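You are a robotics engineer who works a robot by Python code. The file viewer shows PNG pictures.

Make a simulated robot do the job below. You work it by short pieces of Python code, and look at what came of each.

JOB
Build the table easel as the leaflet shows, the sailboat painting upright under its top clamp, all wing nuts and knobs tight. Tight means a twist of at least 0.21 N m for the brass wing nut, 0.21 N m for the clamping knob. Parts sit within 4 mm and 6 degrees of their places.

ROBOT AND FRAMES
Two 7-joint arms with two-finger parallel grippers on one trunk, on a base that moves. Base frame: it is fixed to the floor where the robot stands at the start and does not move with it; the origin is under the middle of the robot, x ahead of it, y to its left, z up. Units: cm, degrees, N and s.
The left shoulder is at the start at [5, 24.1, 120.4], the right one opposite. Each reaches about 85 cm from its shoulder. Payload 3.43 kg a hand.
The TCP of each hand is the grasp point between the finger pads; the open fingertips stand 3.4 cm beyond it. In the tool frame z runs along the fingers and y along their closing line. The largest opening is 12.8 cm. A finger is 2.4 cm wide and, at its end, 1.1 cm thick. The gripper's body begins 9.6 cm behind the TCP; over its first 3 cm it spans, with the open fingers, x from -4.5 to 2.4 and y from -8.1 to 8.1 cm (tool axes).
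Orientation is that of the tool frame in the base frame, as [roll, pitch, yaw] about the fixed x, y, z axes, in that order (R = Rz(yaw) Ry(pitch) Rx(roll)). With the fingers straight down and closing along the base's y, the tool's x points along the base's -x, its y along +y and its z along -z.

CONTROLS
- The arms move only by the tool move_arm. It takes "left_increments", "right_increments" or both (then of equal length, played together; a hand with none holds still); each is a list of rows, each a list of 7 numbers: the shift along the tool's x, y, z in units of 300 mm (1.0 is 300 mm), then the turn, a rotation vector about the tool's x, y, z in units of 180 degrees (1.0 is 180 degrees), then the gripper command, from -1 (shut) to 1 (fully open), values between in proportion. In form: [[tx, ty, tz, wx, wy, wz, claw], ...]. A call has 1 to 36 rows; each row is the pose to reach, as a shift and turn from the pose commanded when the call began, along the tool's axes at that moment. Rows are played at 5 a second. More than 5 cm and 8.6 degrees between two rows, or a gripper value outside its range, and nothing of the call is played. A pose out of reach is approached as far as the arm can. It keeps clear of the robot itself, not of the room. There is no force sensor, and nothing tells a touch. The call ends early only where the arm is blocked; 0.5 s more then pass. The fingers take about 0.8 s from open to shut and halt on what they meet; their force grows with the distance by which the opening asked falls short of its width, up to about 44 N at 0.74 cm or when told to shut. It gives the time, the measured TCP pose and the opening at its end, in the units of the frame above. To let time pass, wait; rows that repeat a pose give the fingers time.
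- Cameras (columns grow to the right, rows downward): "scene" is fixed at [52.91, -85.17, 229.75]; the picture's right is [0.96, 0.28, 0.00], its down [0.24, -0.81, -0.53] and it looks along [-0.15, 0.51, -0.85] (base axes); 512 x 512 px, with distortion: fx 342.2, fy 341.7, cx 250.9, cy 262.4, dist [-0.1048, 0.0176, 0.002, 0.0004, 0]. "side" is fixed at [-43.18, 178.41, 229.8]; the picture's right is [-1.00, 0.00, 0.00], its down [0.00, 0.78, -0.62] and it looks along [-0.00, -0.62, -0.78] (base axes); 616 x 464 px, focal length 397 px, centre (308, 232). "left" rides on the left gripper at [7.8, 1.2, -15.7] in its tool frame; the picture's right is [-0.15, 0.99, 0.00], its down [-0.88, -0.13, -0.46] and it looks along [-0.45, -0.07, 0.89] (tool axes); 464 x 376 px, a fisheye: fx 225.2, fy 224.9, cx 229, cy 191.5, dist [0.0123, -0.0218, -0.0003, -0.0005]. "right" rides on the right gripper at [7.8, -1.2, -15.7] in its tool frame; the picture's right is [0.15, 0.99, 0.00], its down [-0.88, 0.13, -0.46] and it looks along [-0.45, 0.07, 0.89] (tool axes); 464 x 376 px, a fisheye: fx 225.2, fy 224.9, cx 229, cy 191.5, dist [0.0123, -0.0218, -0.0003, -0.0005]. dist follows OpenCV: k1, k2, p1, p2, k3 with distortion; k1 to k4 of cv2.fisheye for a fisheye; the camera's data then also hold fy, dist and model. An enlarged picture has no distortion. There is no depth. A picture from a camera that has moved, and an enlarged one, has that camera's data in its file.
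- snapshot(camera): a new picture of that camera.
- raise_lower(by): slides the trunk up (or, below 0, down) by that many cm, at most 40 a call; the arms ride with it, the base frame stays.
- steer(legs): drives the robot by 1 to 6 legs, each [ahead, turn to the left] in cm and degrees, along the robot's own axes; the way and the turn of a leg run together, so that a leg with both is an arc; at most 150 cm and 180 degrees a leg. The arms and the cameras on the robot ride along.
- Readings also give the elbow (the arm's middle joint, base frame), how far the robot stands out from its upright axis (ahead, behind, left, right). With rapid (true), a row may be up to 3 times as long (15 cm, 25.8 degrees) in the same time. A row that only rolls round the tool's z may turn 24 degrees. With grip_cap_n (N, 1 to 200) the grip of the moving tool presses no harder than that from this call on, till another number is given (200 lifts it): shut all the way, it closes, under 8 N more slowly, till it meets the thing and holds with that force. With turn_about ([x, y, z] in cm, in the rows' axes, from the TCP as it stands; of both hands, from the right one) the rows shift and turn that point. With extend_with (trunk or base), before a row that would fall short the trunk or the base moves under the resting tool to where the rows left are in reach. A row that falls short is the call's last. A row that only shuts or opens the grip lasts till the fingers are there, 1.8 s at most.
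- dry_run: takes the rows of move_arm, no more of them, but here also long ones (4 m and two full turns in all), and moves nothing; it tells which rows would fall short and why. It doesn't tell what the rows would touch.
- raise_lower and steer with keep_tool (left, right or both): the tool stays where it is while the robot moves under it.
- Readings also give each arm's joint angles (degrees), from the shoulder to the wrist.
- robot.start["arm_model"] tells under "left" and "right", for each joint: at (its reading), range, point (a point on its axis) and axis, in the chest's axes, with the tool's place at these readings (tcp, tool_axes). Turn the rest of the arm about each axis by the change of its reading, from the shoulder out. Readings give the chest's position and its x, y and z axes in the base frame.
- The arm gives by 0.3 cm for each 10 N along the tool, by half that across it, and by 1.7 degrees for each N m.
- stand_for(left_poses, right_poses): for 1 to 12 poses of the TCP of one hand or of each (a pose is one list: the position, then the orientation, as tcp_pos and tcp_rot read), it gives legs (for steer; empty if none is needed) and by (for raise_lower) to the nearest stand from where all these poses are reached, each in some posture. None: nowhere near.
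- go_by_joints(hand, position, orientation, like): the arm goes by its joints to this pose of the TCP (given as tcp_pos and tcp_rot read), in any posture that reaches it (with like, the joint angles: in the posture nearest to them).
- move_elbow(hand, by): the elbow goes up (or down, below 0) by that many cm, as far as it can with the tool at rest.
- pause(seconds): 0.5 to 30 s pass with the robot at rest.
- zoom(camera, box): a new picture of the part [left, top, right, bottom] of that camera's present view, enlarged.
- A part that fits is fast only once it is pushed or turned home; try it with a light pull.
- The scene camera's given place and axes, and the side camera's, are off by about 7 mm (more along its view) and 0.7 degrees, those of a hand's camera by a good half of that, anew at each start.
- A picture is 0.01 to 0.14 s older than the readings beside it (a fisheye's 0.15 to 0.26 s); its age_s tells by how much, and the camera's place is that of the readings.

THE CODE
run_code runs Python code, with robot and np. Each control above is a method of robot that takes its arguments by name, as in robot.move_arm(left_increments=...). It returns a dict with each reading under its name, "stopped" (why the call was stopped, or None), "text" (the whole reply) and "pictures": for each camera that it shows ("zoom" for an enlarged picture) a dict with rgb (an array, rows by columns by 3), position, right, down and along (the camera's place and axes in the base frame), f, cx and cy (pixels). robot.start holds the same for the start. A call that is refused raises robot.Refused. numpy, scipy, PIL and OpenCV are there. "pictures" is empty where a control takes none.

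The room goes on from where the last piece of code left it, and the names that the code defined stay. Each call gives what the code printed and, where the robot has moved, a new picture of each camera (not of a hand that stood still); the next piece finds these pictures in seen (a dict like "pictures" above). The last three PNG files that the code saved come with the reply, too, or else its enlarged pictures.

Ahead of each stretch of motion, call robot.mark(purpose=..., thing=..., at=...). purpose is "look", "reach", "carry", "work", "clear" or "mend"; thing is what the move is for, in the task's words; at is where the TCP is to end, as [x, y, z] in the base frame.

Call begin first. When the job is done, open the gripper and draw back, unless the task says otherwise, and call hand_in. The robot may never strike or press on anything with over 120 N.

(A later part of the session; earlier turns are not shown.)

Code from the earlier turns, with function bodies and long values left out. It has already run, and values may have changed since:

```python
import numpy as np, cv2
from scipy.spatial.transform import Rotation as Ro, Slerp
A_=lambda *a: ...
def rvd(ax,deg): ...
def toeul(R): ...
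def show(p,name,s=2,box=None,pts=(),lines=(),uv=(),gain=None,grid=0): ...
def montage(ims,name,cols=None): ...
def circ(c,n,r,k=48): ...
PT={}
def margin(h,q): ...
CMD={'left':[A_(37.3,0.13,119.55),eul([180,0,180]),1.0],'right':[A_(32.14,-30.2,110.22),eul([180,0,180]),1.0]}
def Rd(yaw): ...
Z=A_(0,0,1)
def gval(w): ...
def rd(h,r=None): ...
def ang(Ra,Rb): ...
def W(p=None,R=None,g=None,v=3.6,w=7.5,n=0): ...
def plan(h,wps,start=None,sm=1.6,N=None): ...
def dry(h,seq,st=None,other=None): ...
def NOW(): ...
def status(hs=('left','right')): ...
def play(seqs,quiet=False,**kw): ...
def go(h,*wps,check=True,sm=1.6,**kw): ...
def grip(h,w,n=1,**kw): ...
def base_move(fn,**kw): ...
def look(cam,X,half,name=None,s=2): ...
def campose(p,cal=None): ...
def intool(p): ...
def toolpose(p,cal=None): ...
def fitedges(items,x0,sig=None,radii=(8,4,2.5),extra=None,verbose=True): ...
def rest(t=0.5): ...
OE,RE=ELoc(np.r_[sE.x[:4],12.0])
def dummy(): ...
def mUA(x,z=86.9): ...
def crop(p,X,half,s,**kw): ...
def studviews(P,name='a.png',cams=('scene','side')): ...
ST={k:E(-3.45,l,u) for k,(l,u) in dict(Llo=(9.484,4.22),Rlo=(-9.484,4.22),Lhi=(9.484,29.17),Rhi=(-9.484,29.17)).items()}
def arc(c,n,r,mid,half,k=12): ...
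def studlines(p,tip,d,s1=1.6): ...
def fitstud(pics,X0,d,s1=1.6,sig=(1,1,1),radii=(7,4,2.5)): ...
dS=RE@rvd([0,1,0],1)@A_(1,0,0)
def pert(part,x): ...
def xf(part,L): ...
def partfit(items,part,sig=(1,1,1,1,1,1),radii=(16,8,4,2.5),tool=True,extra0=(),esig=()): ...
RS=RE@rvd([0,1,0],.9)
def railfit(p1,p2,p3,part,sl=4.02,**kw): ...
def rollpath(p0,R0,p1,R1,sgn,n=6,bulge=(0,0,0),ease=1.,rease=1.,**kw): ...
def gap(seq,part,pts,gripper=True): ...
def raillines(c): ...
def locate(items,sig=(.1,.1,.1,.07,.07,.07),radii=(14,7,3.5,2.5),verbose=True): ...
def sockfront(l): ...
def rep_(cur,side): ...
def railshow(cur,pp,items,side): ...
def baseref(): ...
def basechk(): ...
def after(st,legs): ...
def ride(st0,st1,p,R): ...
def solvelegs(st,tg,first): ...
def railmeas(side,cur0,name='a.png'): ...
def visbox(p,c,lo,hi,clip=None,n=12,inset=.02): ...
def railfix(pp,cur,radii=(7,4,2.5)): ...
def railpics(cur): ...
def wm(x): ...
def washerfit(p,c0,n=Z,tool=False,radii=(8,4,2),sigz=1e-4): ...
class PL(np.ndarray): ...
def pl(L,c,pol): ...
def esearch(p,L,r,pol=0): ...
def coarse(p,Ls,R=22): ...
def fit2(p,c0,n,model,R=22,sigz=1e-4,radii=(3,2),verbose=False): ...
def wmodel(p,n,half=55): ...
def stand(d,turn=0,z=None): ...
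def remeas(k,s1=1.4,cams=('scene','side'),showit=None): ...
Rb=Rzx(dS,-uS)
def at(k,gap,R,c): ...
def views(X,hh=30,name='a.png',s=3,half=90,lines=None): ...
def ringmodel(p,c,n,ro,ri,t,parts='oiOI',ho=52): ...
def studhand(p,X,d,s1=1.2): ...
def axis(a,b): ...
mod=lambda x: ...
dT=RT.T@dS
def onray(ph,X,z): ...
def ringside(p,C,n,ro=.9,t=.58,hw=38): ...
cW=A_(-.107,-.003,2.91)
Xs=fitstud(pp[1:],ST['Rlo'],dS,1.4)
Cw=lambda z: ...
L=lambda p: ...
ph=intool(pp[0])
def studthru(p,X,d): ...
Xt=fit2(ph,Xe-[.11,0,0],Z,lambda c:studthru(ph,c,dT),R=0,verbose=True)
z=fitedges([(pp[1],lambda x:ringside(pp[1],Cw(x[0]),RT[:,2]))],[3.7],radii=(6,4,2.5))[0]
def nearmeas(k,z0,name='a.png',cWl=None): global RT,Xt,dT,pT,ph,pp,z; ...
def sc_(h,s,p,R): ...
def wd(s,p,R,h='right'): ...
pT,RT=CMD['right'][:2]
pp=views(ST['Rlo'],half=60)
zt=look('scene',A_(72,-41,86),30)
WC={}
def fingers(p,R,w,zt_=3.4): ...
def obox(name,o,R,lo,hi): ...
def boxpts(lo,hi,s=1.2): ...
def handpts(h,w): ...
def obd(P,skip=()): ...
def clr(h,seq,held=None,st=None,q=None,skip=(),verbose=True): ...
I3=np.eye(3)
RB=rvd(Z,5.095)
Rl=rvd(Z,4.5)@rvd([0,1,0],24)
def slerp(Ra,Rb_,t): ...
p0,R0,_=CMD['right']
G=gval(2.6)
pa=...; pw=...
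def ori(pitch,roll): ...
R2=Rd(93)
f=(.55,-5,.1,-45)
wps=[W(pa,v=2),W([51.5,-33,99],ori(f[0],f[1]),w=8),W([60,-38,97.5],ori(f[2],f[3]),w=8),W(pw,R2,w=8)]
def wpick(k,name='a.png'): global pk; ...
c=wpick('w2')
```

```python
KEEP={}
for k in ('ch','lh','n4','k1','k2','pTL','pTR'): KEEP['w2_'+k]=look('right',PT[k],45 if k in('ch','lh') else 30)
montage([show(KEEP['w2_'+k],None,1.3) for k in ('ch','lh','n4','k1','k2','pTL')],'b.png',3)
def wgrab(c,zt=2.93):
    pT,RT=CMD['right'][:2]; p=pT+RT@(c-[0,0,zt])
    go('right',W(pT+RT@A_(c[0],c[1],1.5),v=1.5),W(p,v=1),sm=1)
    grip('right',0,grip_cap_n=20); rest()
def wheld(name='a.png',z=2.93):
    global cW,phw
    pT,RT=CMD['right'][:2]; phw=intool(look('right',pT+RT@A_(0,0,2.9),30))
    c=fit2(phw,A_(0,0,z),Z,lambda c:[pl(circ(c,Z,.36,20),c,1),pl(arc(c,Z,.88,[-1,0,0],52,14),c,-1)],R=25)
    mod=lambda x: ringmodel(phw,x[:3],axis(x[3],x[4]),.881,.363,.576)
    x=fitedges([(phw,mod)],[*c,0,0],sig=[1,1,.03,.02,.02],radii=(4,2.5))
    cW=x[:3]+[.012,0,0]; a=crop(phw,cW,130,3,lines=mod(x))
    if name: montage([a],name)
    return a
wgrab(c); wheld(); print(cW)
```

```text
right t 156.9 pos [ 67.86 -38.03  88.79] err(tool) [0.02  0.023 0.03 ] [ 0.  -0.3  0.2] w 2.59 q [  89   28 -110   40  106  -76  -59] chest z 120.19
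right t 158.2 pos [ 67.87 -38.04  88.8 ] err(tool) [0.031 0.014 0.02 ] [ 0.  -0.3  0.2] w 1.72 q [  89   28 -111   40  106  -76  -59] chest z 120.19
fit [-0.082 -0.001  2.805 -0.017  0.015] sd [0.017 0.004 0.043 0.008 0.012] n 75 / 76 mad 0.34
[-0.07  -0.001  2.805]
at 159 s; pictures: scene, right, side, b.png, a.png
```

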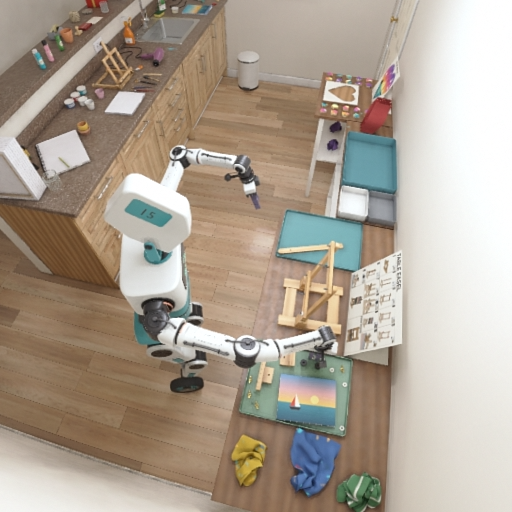

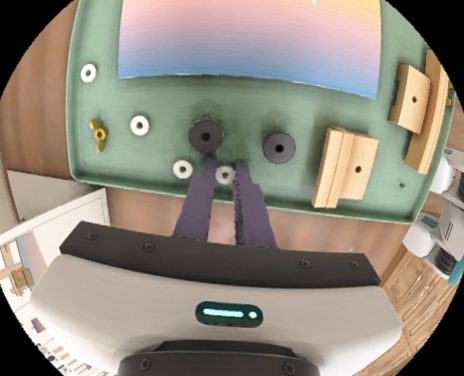

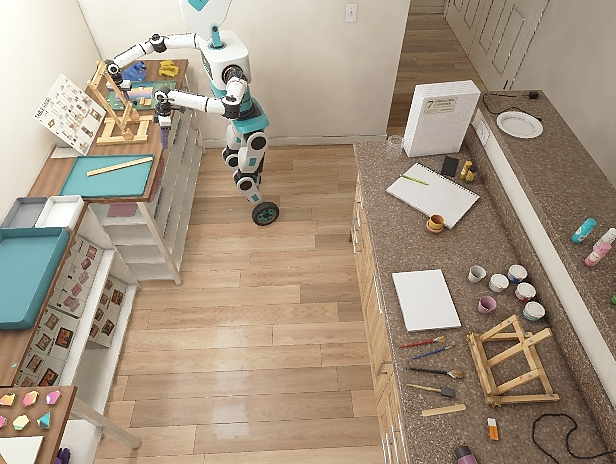

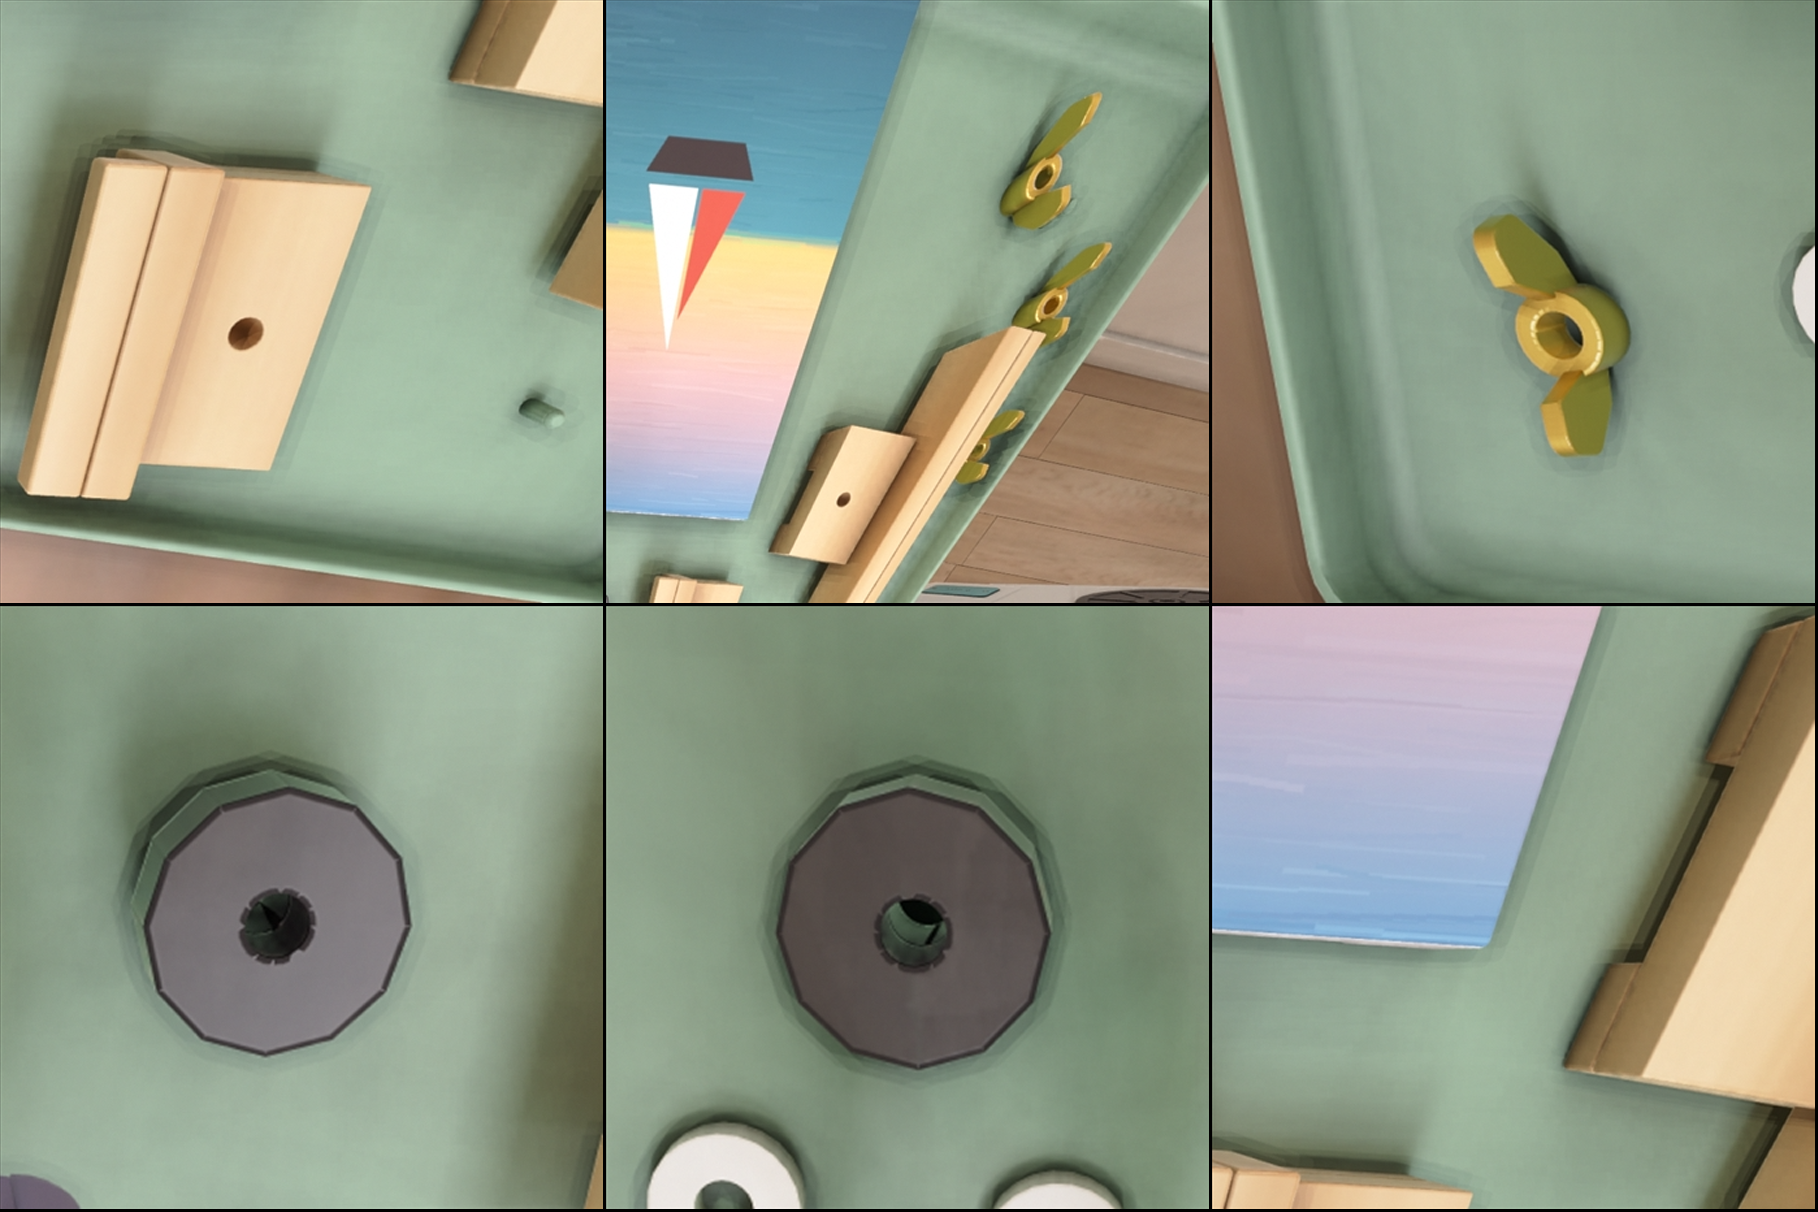

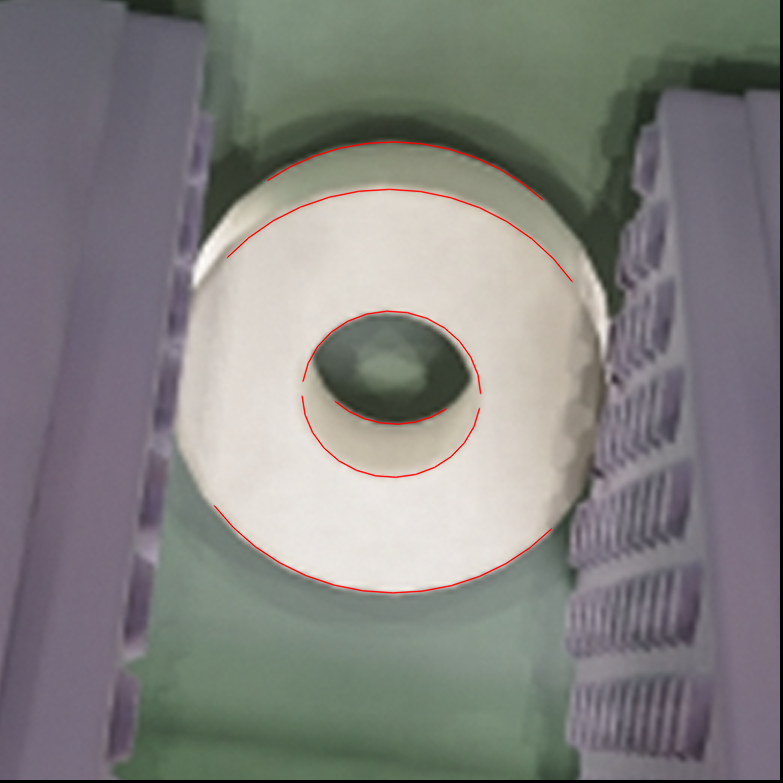

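```python
def restud(k):
    X,pics=remeas(k); print(k,'moved',RS.T@(X-ST[k])); ST[k]=X; return X
restud('Rhi')
def standoff(k,gap,R=None,bias=-.15):
    R=Rb if R is None else R; return ST[k]-R@(cW+[bias,0,.58+gap])
p0,R0,_=CMD['right']; p1=standoff('Rhi',.5)
wps=[W(p0+[0,0,4],v=2.5),W([62,-38,104],ori(.2,-50),w=8),W([55,-32,118],ori(.7,-8),w=8),W(p1-dS*4,Rb,w=8),W(p1,v=1.2)]
seq=plan('right',wps); print(dry('right',seq)); tr,o=clr('right',seq); dummy()
```

```text
Rhi moved [-0.053  0.042  0.001]
every row is in reach
0 [ 67.9 -38.   89.7] [  90   28 -111   41  106  -77  -58] m 36 e0.0 fing 1.0 table;
1 [ 67.8 -38.   91.7] [  93   29 -111   43  106  -78  -57] m 36 e0.0 fing 1.3 k2;
2 [ 67.2 -38.   94. ] [  96   33 -111   51  105  -78  -49] m 35 e0.0 fing 3.1 k2;
3 [ 66.1 -38.   96.2] [ 101   38 -112   62  103  -76  -36] m 34 e0.0 fing 5.1 k1;
4 [ 65.  -38.   98.4] [ 105   41 -113   70  100  -75  -23] m 33 e0.0 fing 5.8 clamp;
5 [ 63.8 -38.  100.5] [ 109   44 -114   78   98  -75  -11] m 32 e0.0 
6 [ 62.7 -38.  102.7] [ 113   46 -115   84   95  -75    1] m 32 e0.0 
7 [ 61.6 -37.6 104.8] [ 116   48 -115   91   93  -75   12] m 32 e0.0 
8 [ 60.6 -36.8 106.7] [ 119   50 -115   98   88  -74   23] m 32 e0.0 
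9 [ 59.6 -36.  108.7] [ 122   51 -115  104   84  -73   35] m 32 e0.0 
10 [ 58.7 -35.1 110.7] [ 125   51 -114  109   79  -74   46] m 32 e0.0 
11 [ 57.7 -34.3 112.6] [ 127   51 -114  114   74  -75   58] m 30 e0.0 
12 [ 56.7 -33.5 114.6] [ 128   49 -113  118   70  -78   69] m 26 e0.0 
13 [ 55.7 -32.6 116.6] [ 130   46 -112  121   66  -82   80] m 23 e0.0 
14 [ 55.2 -31.2 118.4] [ 130   43 -112  122   62  -85   90] m 21 e0.0 
15 [ 55.2 -29.1 120.1] [ 130   38 -112  122   55  -88   98] m 21 e0.0 fing 5.4 stRhi;
16 [ 55.3 -26.9 121.7] [ 129   33 -113  122   48  -91  105] m 22 e0.0 fing 4.5 stRhi;
17 [ 55.8 -25.3 122.7] [ 128   29 -114  120   43  -93  109] m 22 e0.0 fing 4.1 stRhi;
18 [ 56.8 -24.9 122.7] [ 127   29 -115  118   42  -92  109] m 23 e0.0 fing 3.2 stRhi;
19 [ 58.  -24.8 122.4] [ 126   29 -116  116   40  -90  108] m 24 e0.0 fing 2.0 stRhi;
20 [ 59.  -24.7 122.2] [ 126   29 -116  115   40  -89  108] m 26 e0.0 fing 1.0 stRhi;
21 [ 59.3 -24.7 122.1] [ 126   29 -116  114   39  -88  108] m 26 e0.0 fing 0.7 stRhi;
at 159 s; pictures: scene, side, a.png
```

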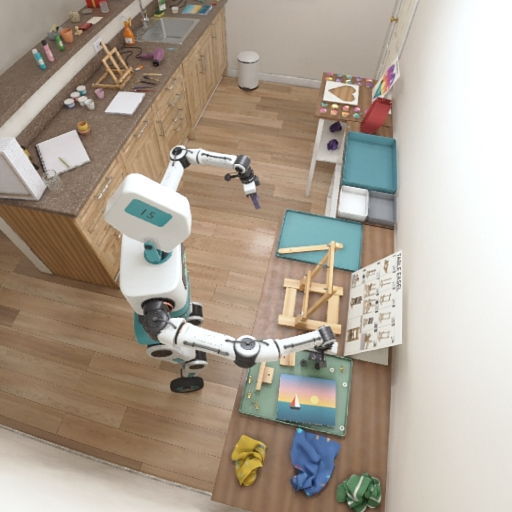

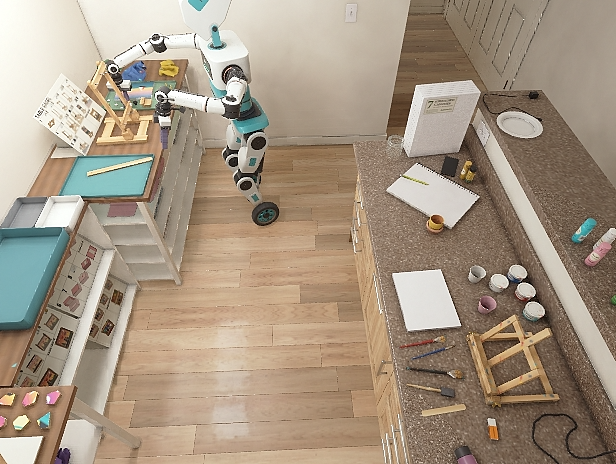

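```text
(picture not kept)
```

```python
robot.mark(purpose='carry',thing='washer',at=[float(v) for v in p1])
play({'right':seq}); rest()
def nearmeas(k,name='a.png',R=22):
    global pp,ph,Xt,pT,RT,z,dT,Xs
    pT,RT=CMD['right'][:2]; dT=RT.T@dS; Xs=ST[k]
    pp=[look('right',ST[k],30),look('scene',ST[k],14),look('side',ST[k],12)]; ph=intool(pp[0])
    X0=RT.T@(Xs-(pT+rd('right')[0])/2)
    o=campose(ph)[0]
    def vis(c):
        Ls=studthru(ph,c,dT); return Ls
    Xt=fit2(ph,X0,Z,vis,R=R)
    z=fitedges([(pp[1],lambda x:ringside(pp[1],Cw(x[0]),RT[:,2]))],[X0[2]],radii=(8,4,2.5),verbose=False)[0]
    X=onray(ph,Xt,z); d=X-cW-[0,0,.58]; print('stud - hole',d,'by readings',X0-cW-[0,0,.58])
    montage([crop(pp[1],Xs,60,5,lines=L(pp[1])),crop(ph,X,90,3.4,lines=studthru(ph,Xt,dT)+[circ(cW,Z,.36)]),crop(pp[2],Xs,60,5,lines=L(pp[2]))],name)
    return d
d=nearmeas('Rhi')
```

```text
right t 163.5 pos [ 59.53 -24.81 122.18] err(tool) [-0.096 -0.139  0.156] [ 0.   -0.   -0.07] w 1.72 q [ 128   28 -119  114   40  -87  109] chest z 120.31
stud - hole [-0.159  0.069  0.448] by readings [-0.111  0.058  0.439]
at 164 s; pictures: scene, right, side, a.png
```

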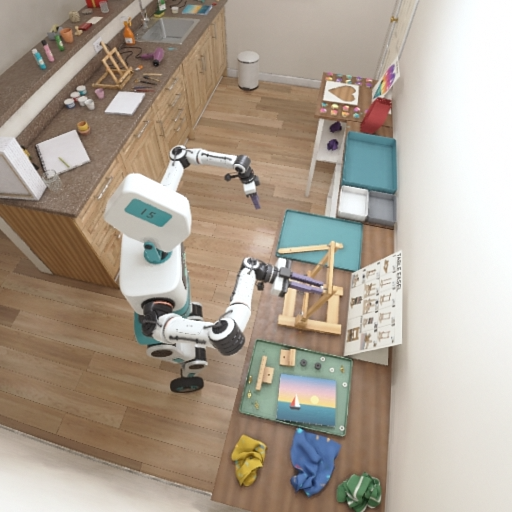

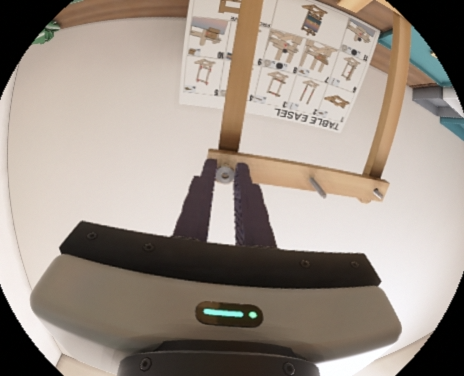

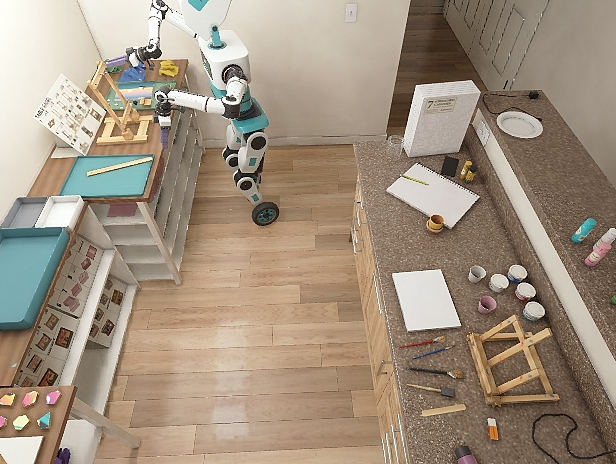

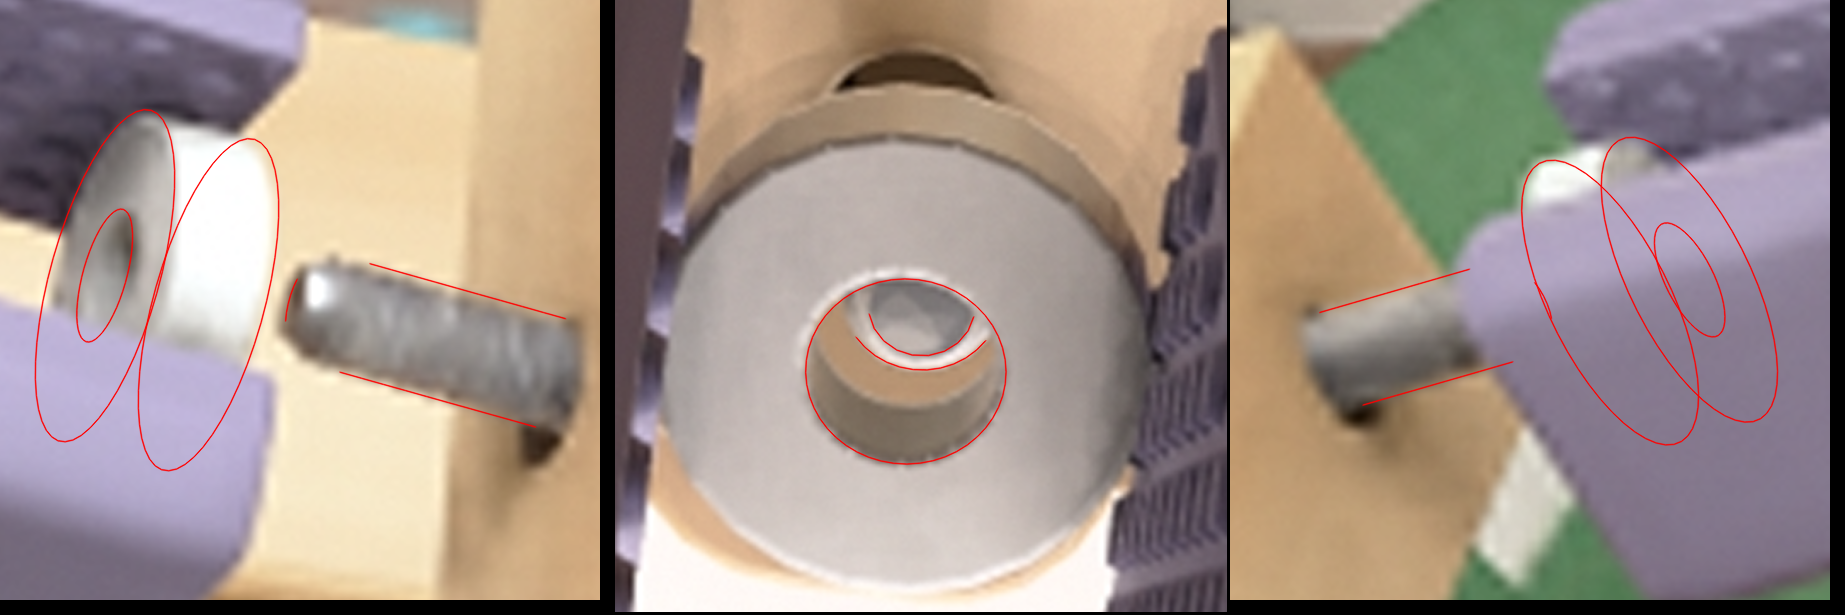

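```python
def start_on(d,over=.3):
    pT,RT=CMD['right'][:2]
    robot.mark(purpose='work',thing='washer',at=[float(v) for v in pT+RT@A_(d[0],d[1],d[2]+1.5)])
    go('right',W(pT+RT@A_(d[0],d[1],max(d[2]-.25,0)),n=1.2),W(pT+RT@A_(d[0],d[1],d[2]+over),v=.25),sm=1); rest()
def oncheck(k,z0,name='a.png'):
    global pp,ph,Xt,pT,RT,z
    pT,RT=CMD['right'][:2]
    pp=[look('right',ST[k],30),look('scene',ST[k],14),look('side',ST[k],12)]; ph=intool(pp[0])
    X0=A_(cW[0],cW[1],cW[2]+.58-z0)
    montage([crop(pp[1],ST[k],60,5,lines=studlines(pp[1],ST[k],dS,1.4)),crop(ph,X0,90,3.4,lines=[circ(X0,dT,.2),circ(cW,Z,.36)]),crop(pp[2],ST[k],60,5,lines=studlines(pp[2],ST[k],dS,1.4))],name)
start_on(d); oncheck('Rhi',.3)
```

```text
right t 165.4 pos [ 60.26 -24.56 122.03] err(tool) [ 0.04  -0.024  0.172] [-0.1  -0.   -0.07] w 1.72 q [ 127   28 -119  112   40  -86  109] chest z 120.31
at 166 s; pictures: scene, right, side, a.png
```

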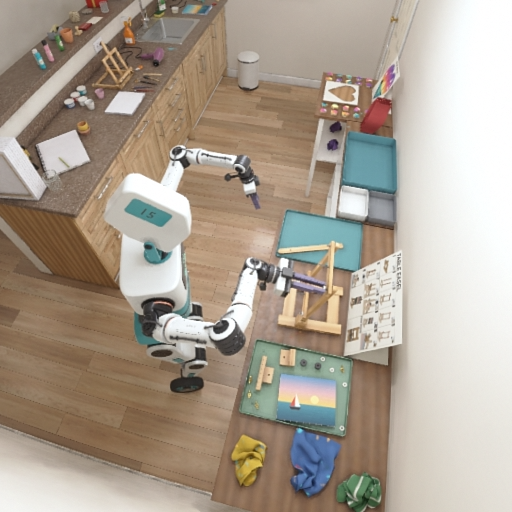

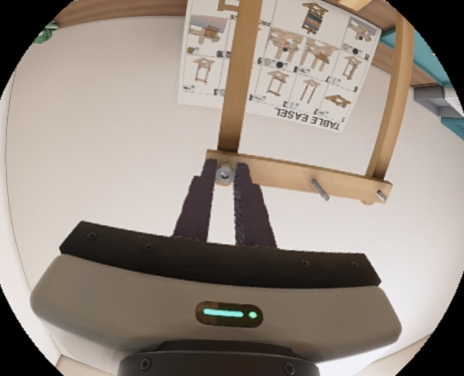

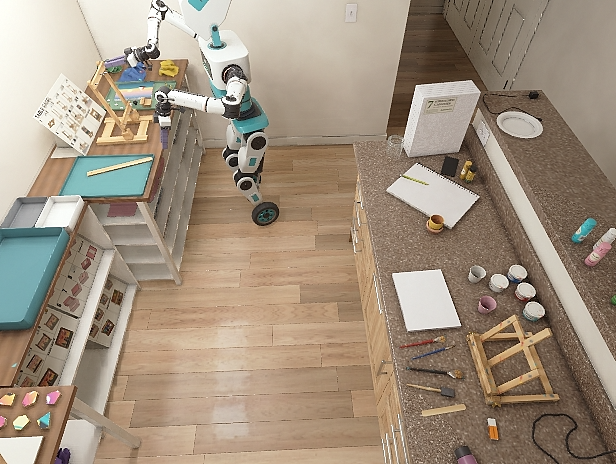

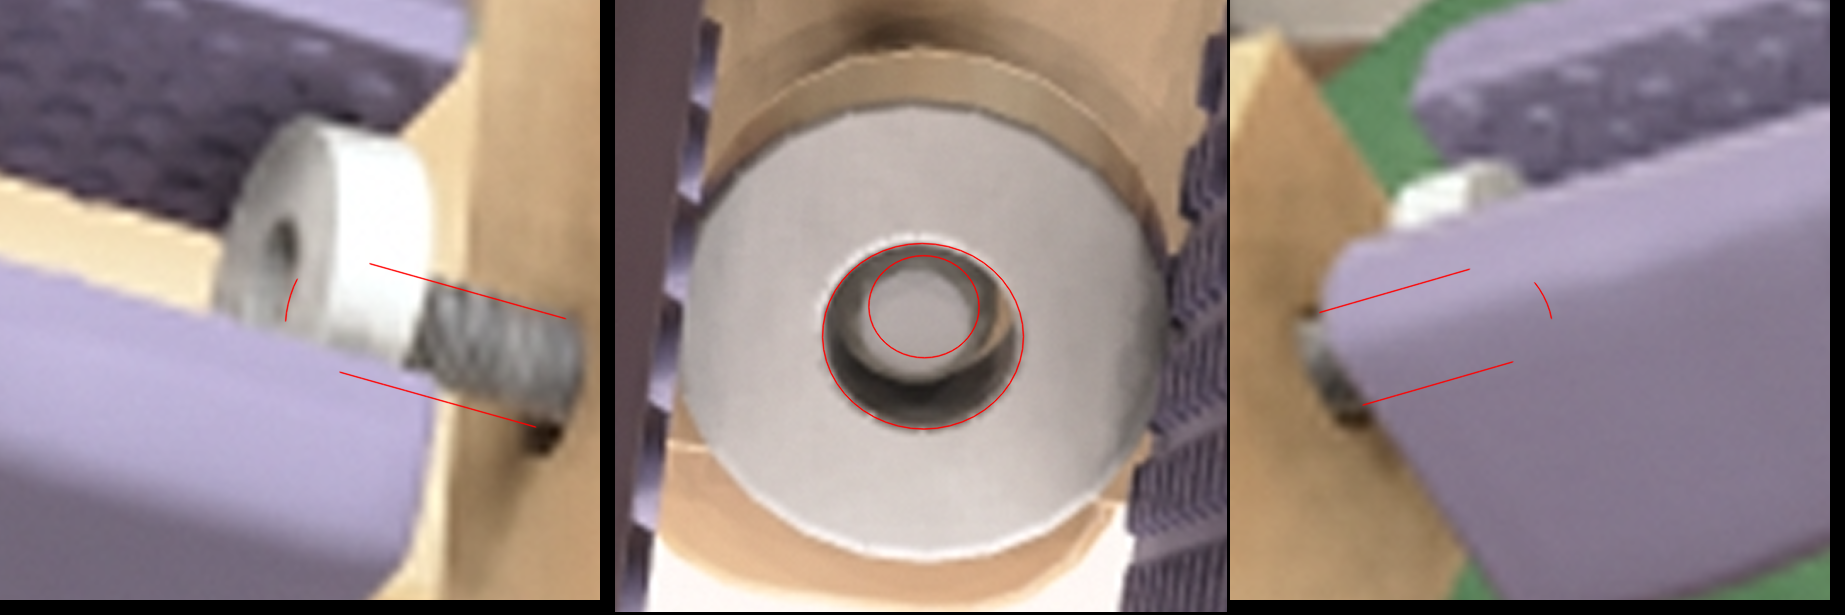

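```python
pT,RT=CMD['right'][:2]
go('right',W(pT+RT@A_(0,-.02,1.08),v=.4),sm=1); rest()
oncheck('Rhi',1.48)
print(RS.T@(remeas('Lhi')[0]-ST['Lhi']))
st0=NOW(); LEG=[[8.3,10]]; st1=after(st0,LEG); print(st1)
p3=A_(*WC['w3'][:2],94.5); R3=Rd(70)
pb,Rbk=ride(st1,st0,p3,R3); print(pb,toeul(Rbk))
p0,R0,_=CMD['right']; pa=p0-dS*4
wps=[W(pa,v=2),W([55,-34,117],ori(.65,-5),w=8),W([60,-46,104],ori(.2,-30),w=8),W(pb,Rbk,w=8)]
seq=plan('right',wps,start=(p0,R0,G)); print(dry('right',seq)); tr,o=clr('right',seq)
show(zt,'b.png',2,lines=fingers(A_(*WC['w3'][:2],88.83),Rd(75),2.6)+fingers(A_(*WC['w4'][:2],88.83),Rd(25),2.6));
```

```text
right t 167.0 pos [ 61.26 -24.47 121.81] err(tool) [ 0.029 -0.003  0.12 ] [ 0.1  -0.2  -0.07] w 1.72 q [ 126   28 -119  111   39  -84  108] chest z 120.31
[-0.033  0.096  0.003]
(np.float64(4.47013323321168), np.float64(-28.72118552459224), 34.0, 120.31)
[ 62.094 -53.323  94.5  ] [-180.    0. -120.]
every row is in reach
0 [ 60.5 -24.5 122. ] [ 126   28 -119  112   39  -85  108] m 28 e0.0 fing 0.9 railhi;
1 [ 58.8 -24.7 122.4] [ 127   28 -118  115   41  -88  109] m 27 e0.0 fing 1.4 stRhi;
2 [ 57.3 -25.7 122.1] [ 129   30 -117  118   44  -89  108] m 26 e0.0 fing 2.6 stRhi;
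3 [ 56.5 -28.  120.7] [ 130   35 -116  121   51  -87  104] m 23 e0.0 fing 3.5 stRhi;
4 [ 55.8 -30.7 119.1] [ 132   41 -115  122   58  -84   97] m 21 e0.0 fing 5.9 railhi;
5 [ 55.4 -33.3 117.3] [ 133   46 -115  123   66  -82   89] m 21 e0.0 
6 [ 55.7 -35.7 115.1] [ 133   51 -116  121   71  -79   79] m 22 e0.0 
7 [ 56.7 -38.  112.7] [ 131   56 -118  118   75  -76   67] m 25 e0.0 
8 [ 57.6 -40.3 110.2] [ 130   59 -119  114   80  -75   55] m 27 e0.0 
9 [ 58.6 -42.5 107.8] [ 128   60 -121  108   86  -74   42] m 26 e0.0 
10 [ 59.5 -44.8 105.3] [ 125   61 -122  102   91  -75   30] m 24 e0.0 
11 [ 60.2 -46.9 102.8] [ 122   61 -123   96   94  -75   18] m 23 e0.0 
12 [ 60.8 -48.9 100.2] [ 119   61 -124   91   97  -75    5] m 23 e0.0 
13 [ 61.4 -50.9  97.6] [ 115   60 -124   85  101  -75   -8] m 22 e0.0 fing 5.4 clamp;
14 [ 61.9 -52.6  95.4] [ 111   59 -125   79  103  -75  -19] m 22 e0.0 fing 5.6 ledge;
15 [ 62.1 -53.3  94.5] [ 109   58 -125   76  104  -76  -23] m 22 e0.0 fing 5.6 ledge;
at 168 s; pictures: scene, right, side, a.png, b.png
```

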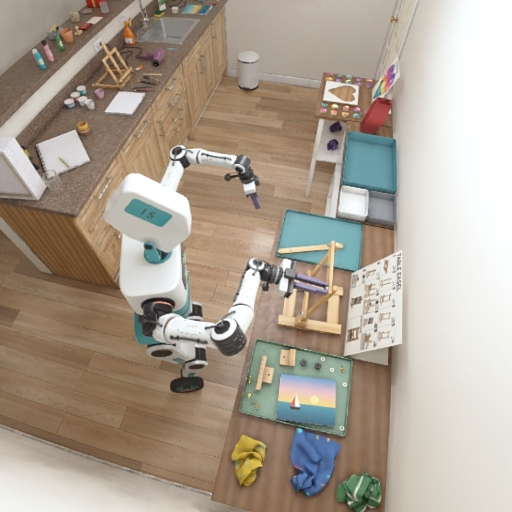

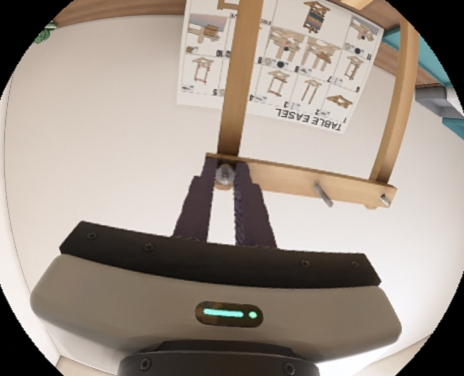

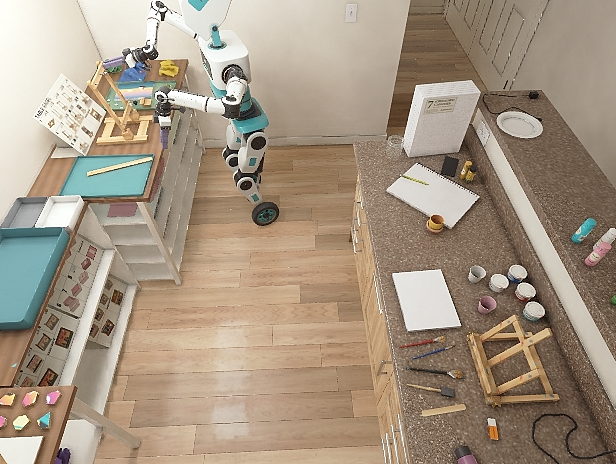

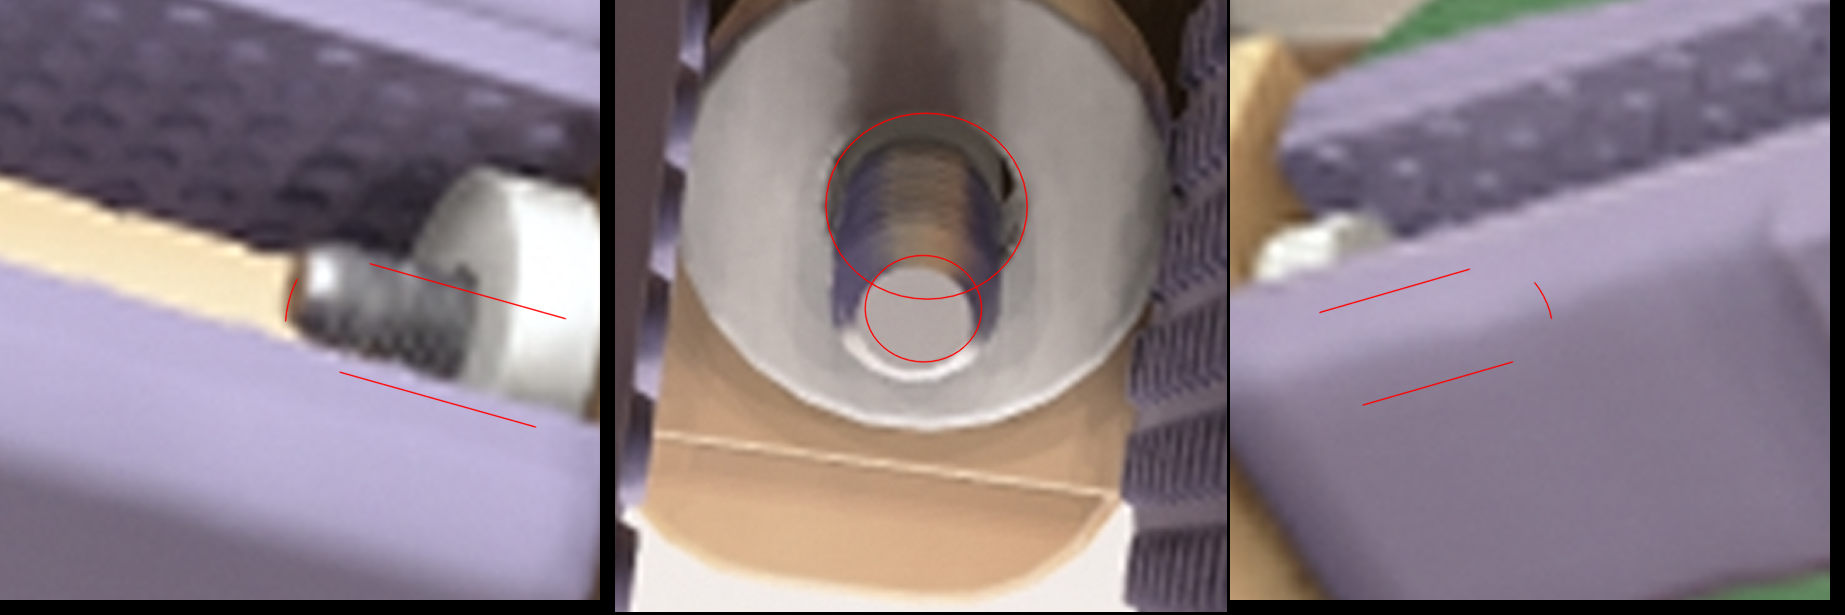

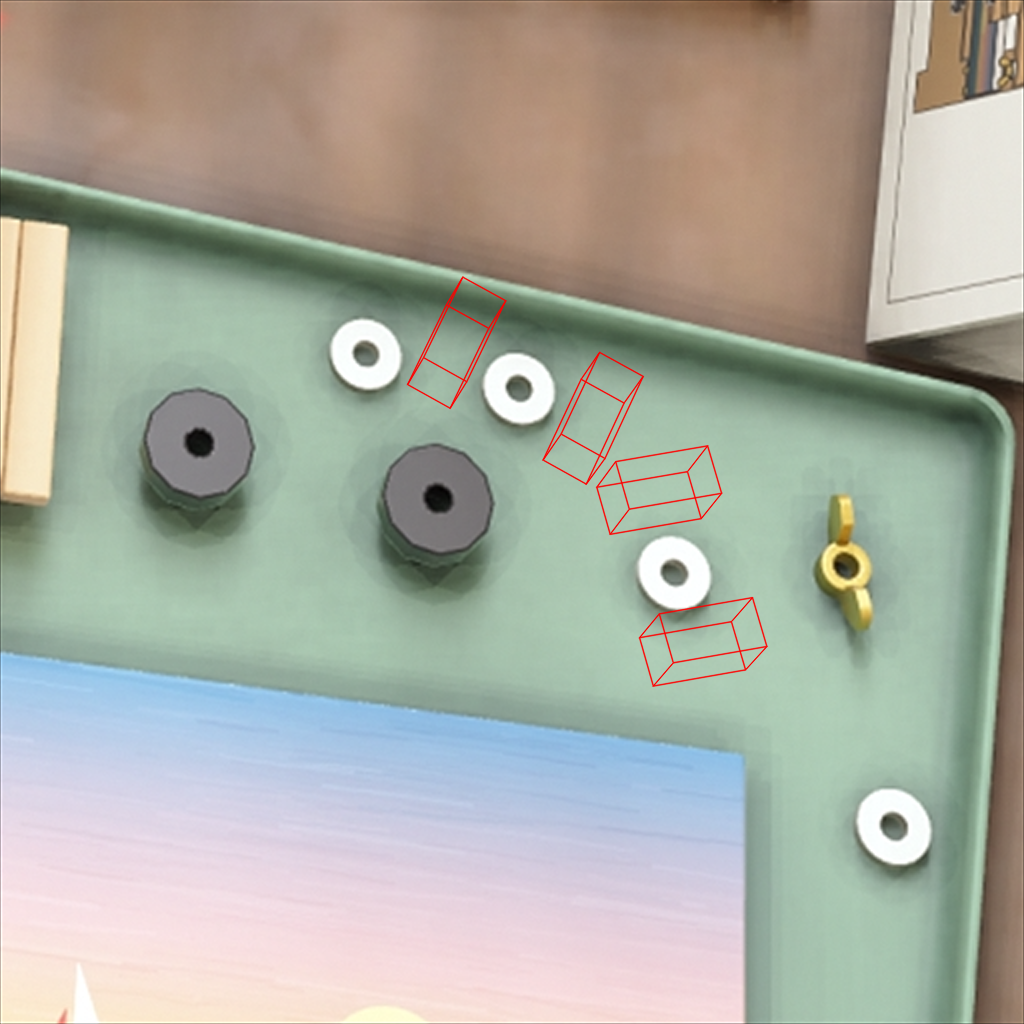

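```python
R3=Rd(90); pb,Rbk=ride(st1,st0,p3,R3)
robot.mark(purpose='clear',thing='washer',at=[float(v) for v in pa])
grip('right',2.6)
wps=[W(pa,v=2),W([55,-34,117],ori(.65,-8),w=8),W([60,-46,104],ori(.2,-40),w=8),W(pb,Rbk,w=8)]
robot.mark(purpose='reach',thing='washer',at=[float(p3[0]),float(p3[1]),88.83])
go('right',*wps)
base_move(robot.steer,legs=LEG); rest(); status()
print(CMD['right'][0],toeul(CMD['right'][1]))
c=wpick('w3')
studviews([ST[k] for k in ST],'b.png')
```

```text
right t 168.4 pos [ 61.24 -24.46 121.8 ] err(tool) [0.043 0.008 0.104] [-0.09 -0.1  -0.09] w 2.6 q [ 126   28 -119  111   39  -84  108] chest z 120.31
right t 172.6 pos [ 62.11 -53.1   94.56] err(tool) [-0.223  0.023 -0.06 ] [-0.1  0.1  0.1] w 2.6 q [ 108   58 -123   76  104  -76  -43] chest z 120.55
None [4.7, -28.59, 34.3] [4.55, -28.57, 120.42] [57.7, 28.0, 59.0, 56.4]
left t 174.7 pos [ 22.99  30.19 107.99] err(tool) [-0.04   0.018  0.032] [-0.   0.1  0. ] w 4.17 q [ 117   70 -104  103   94  -86   30] chest z 120.42
right t 174.7 pos [ 72.08 -37.1   94.55] err(tool) [-0.029 -0.04   0.02 ] [-0.1  0.1 -0. ] w 2.6 q [ 108   59 -123   76  104  -76  -44] chest z 120.42
[ 72.04 -37.13  94.57] [-179.9    0.1  -89.3]
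expected [0.625 0.15  8.649] seen [0.737 0.238 8.648] world [ 71.943 -37.62   85.701] [ 71.933 -37.726  85.91 ]
at 175 s; pictures: scene, right, left, side, a.png, b.png
```

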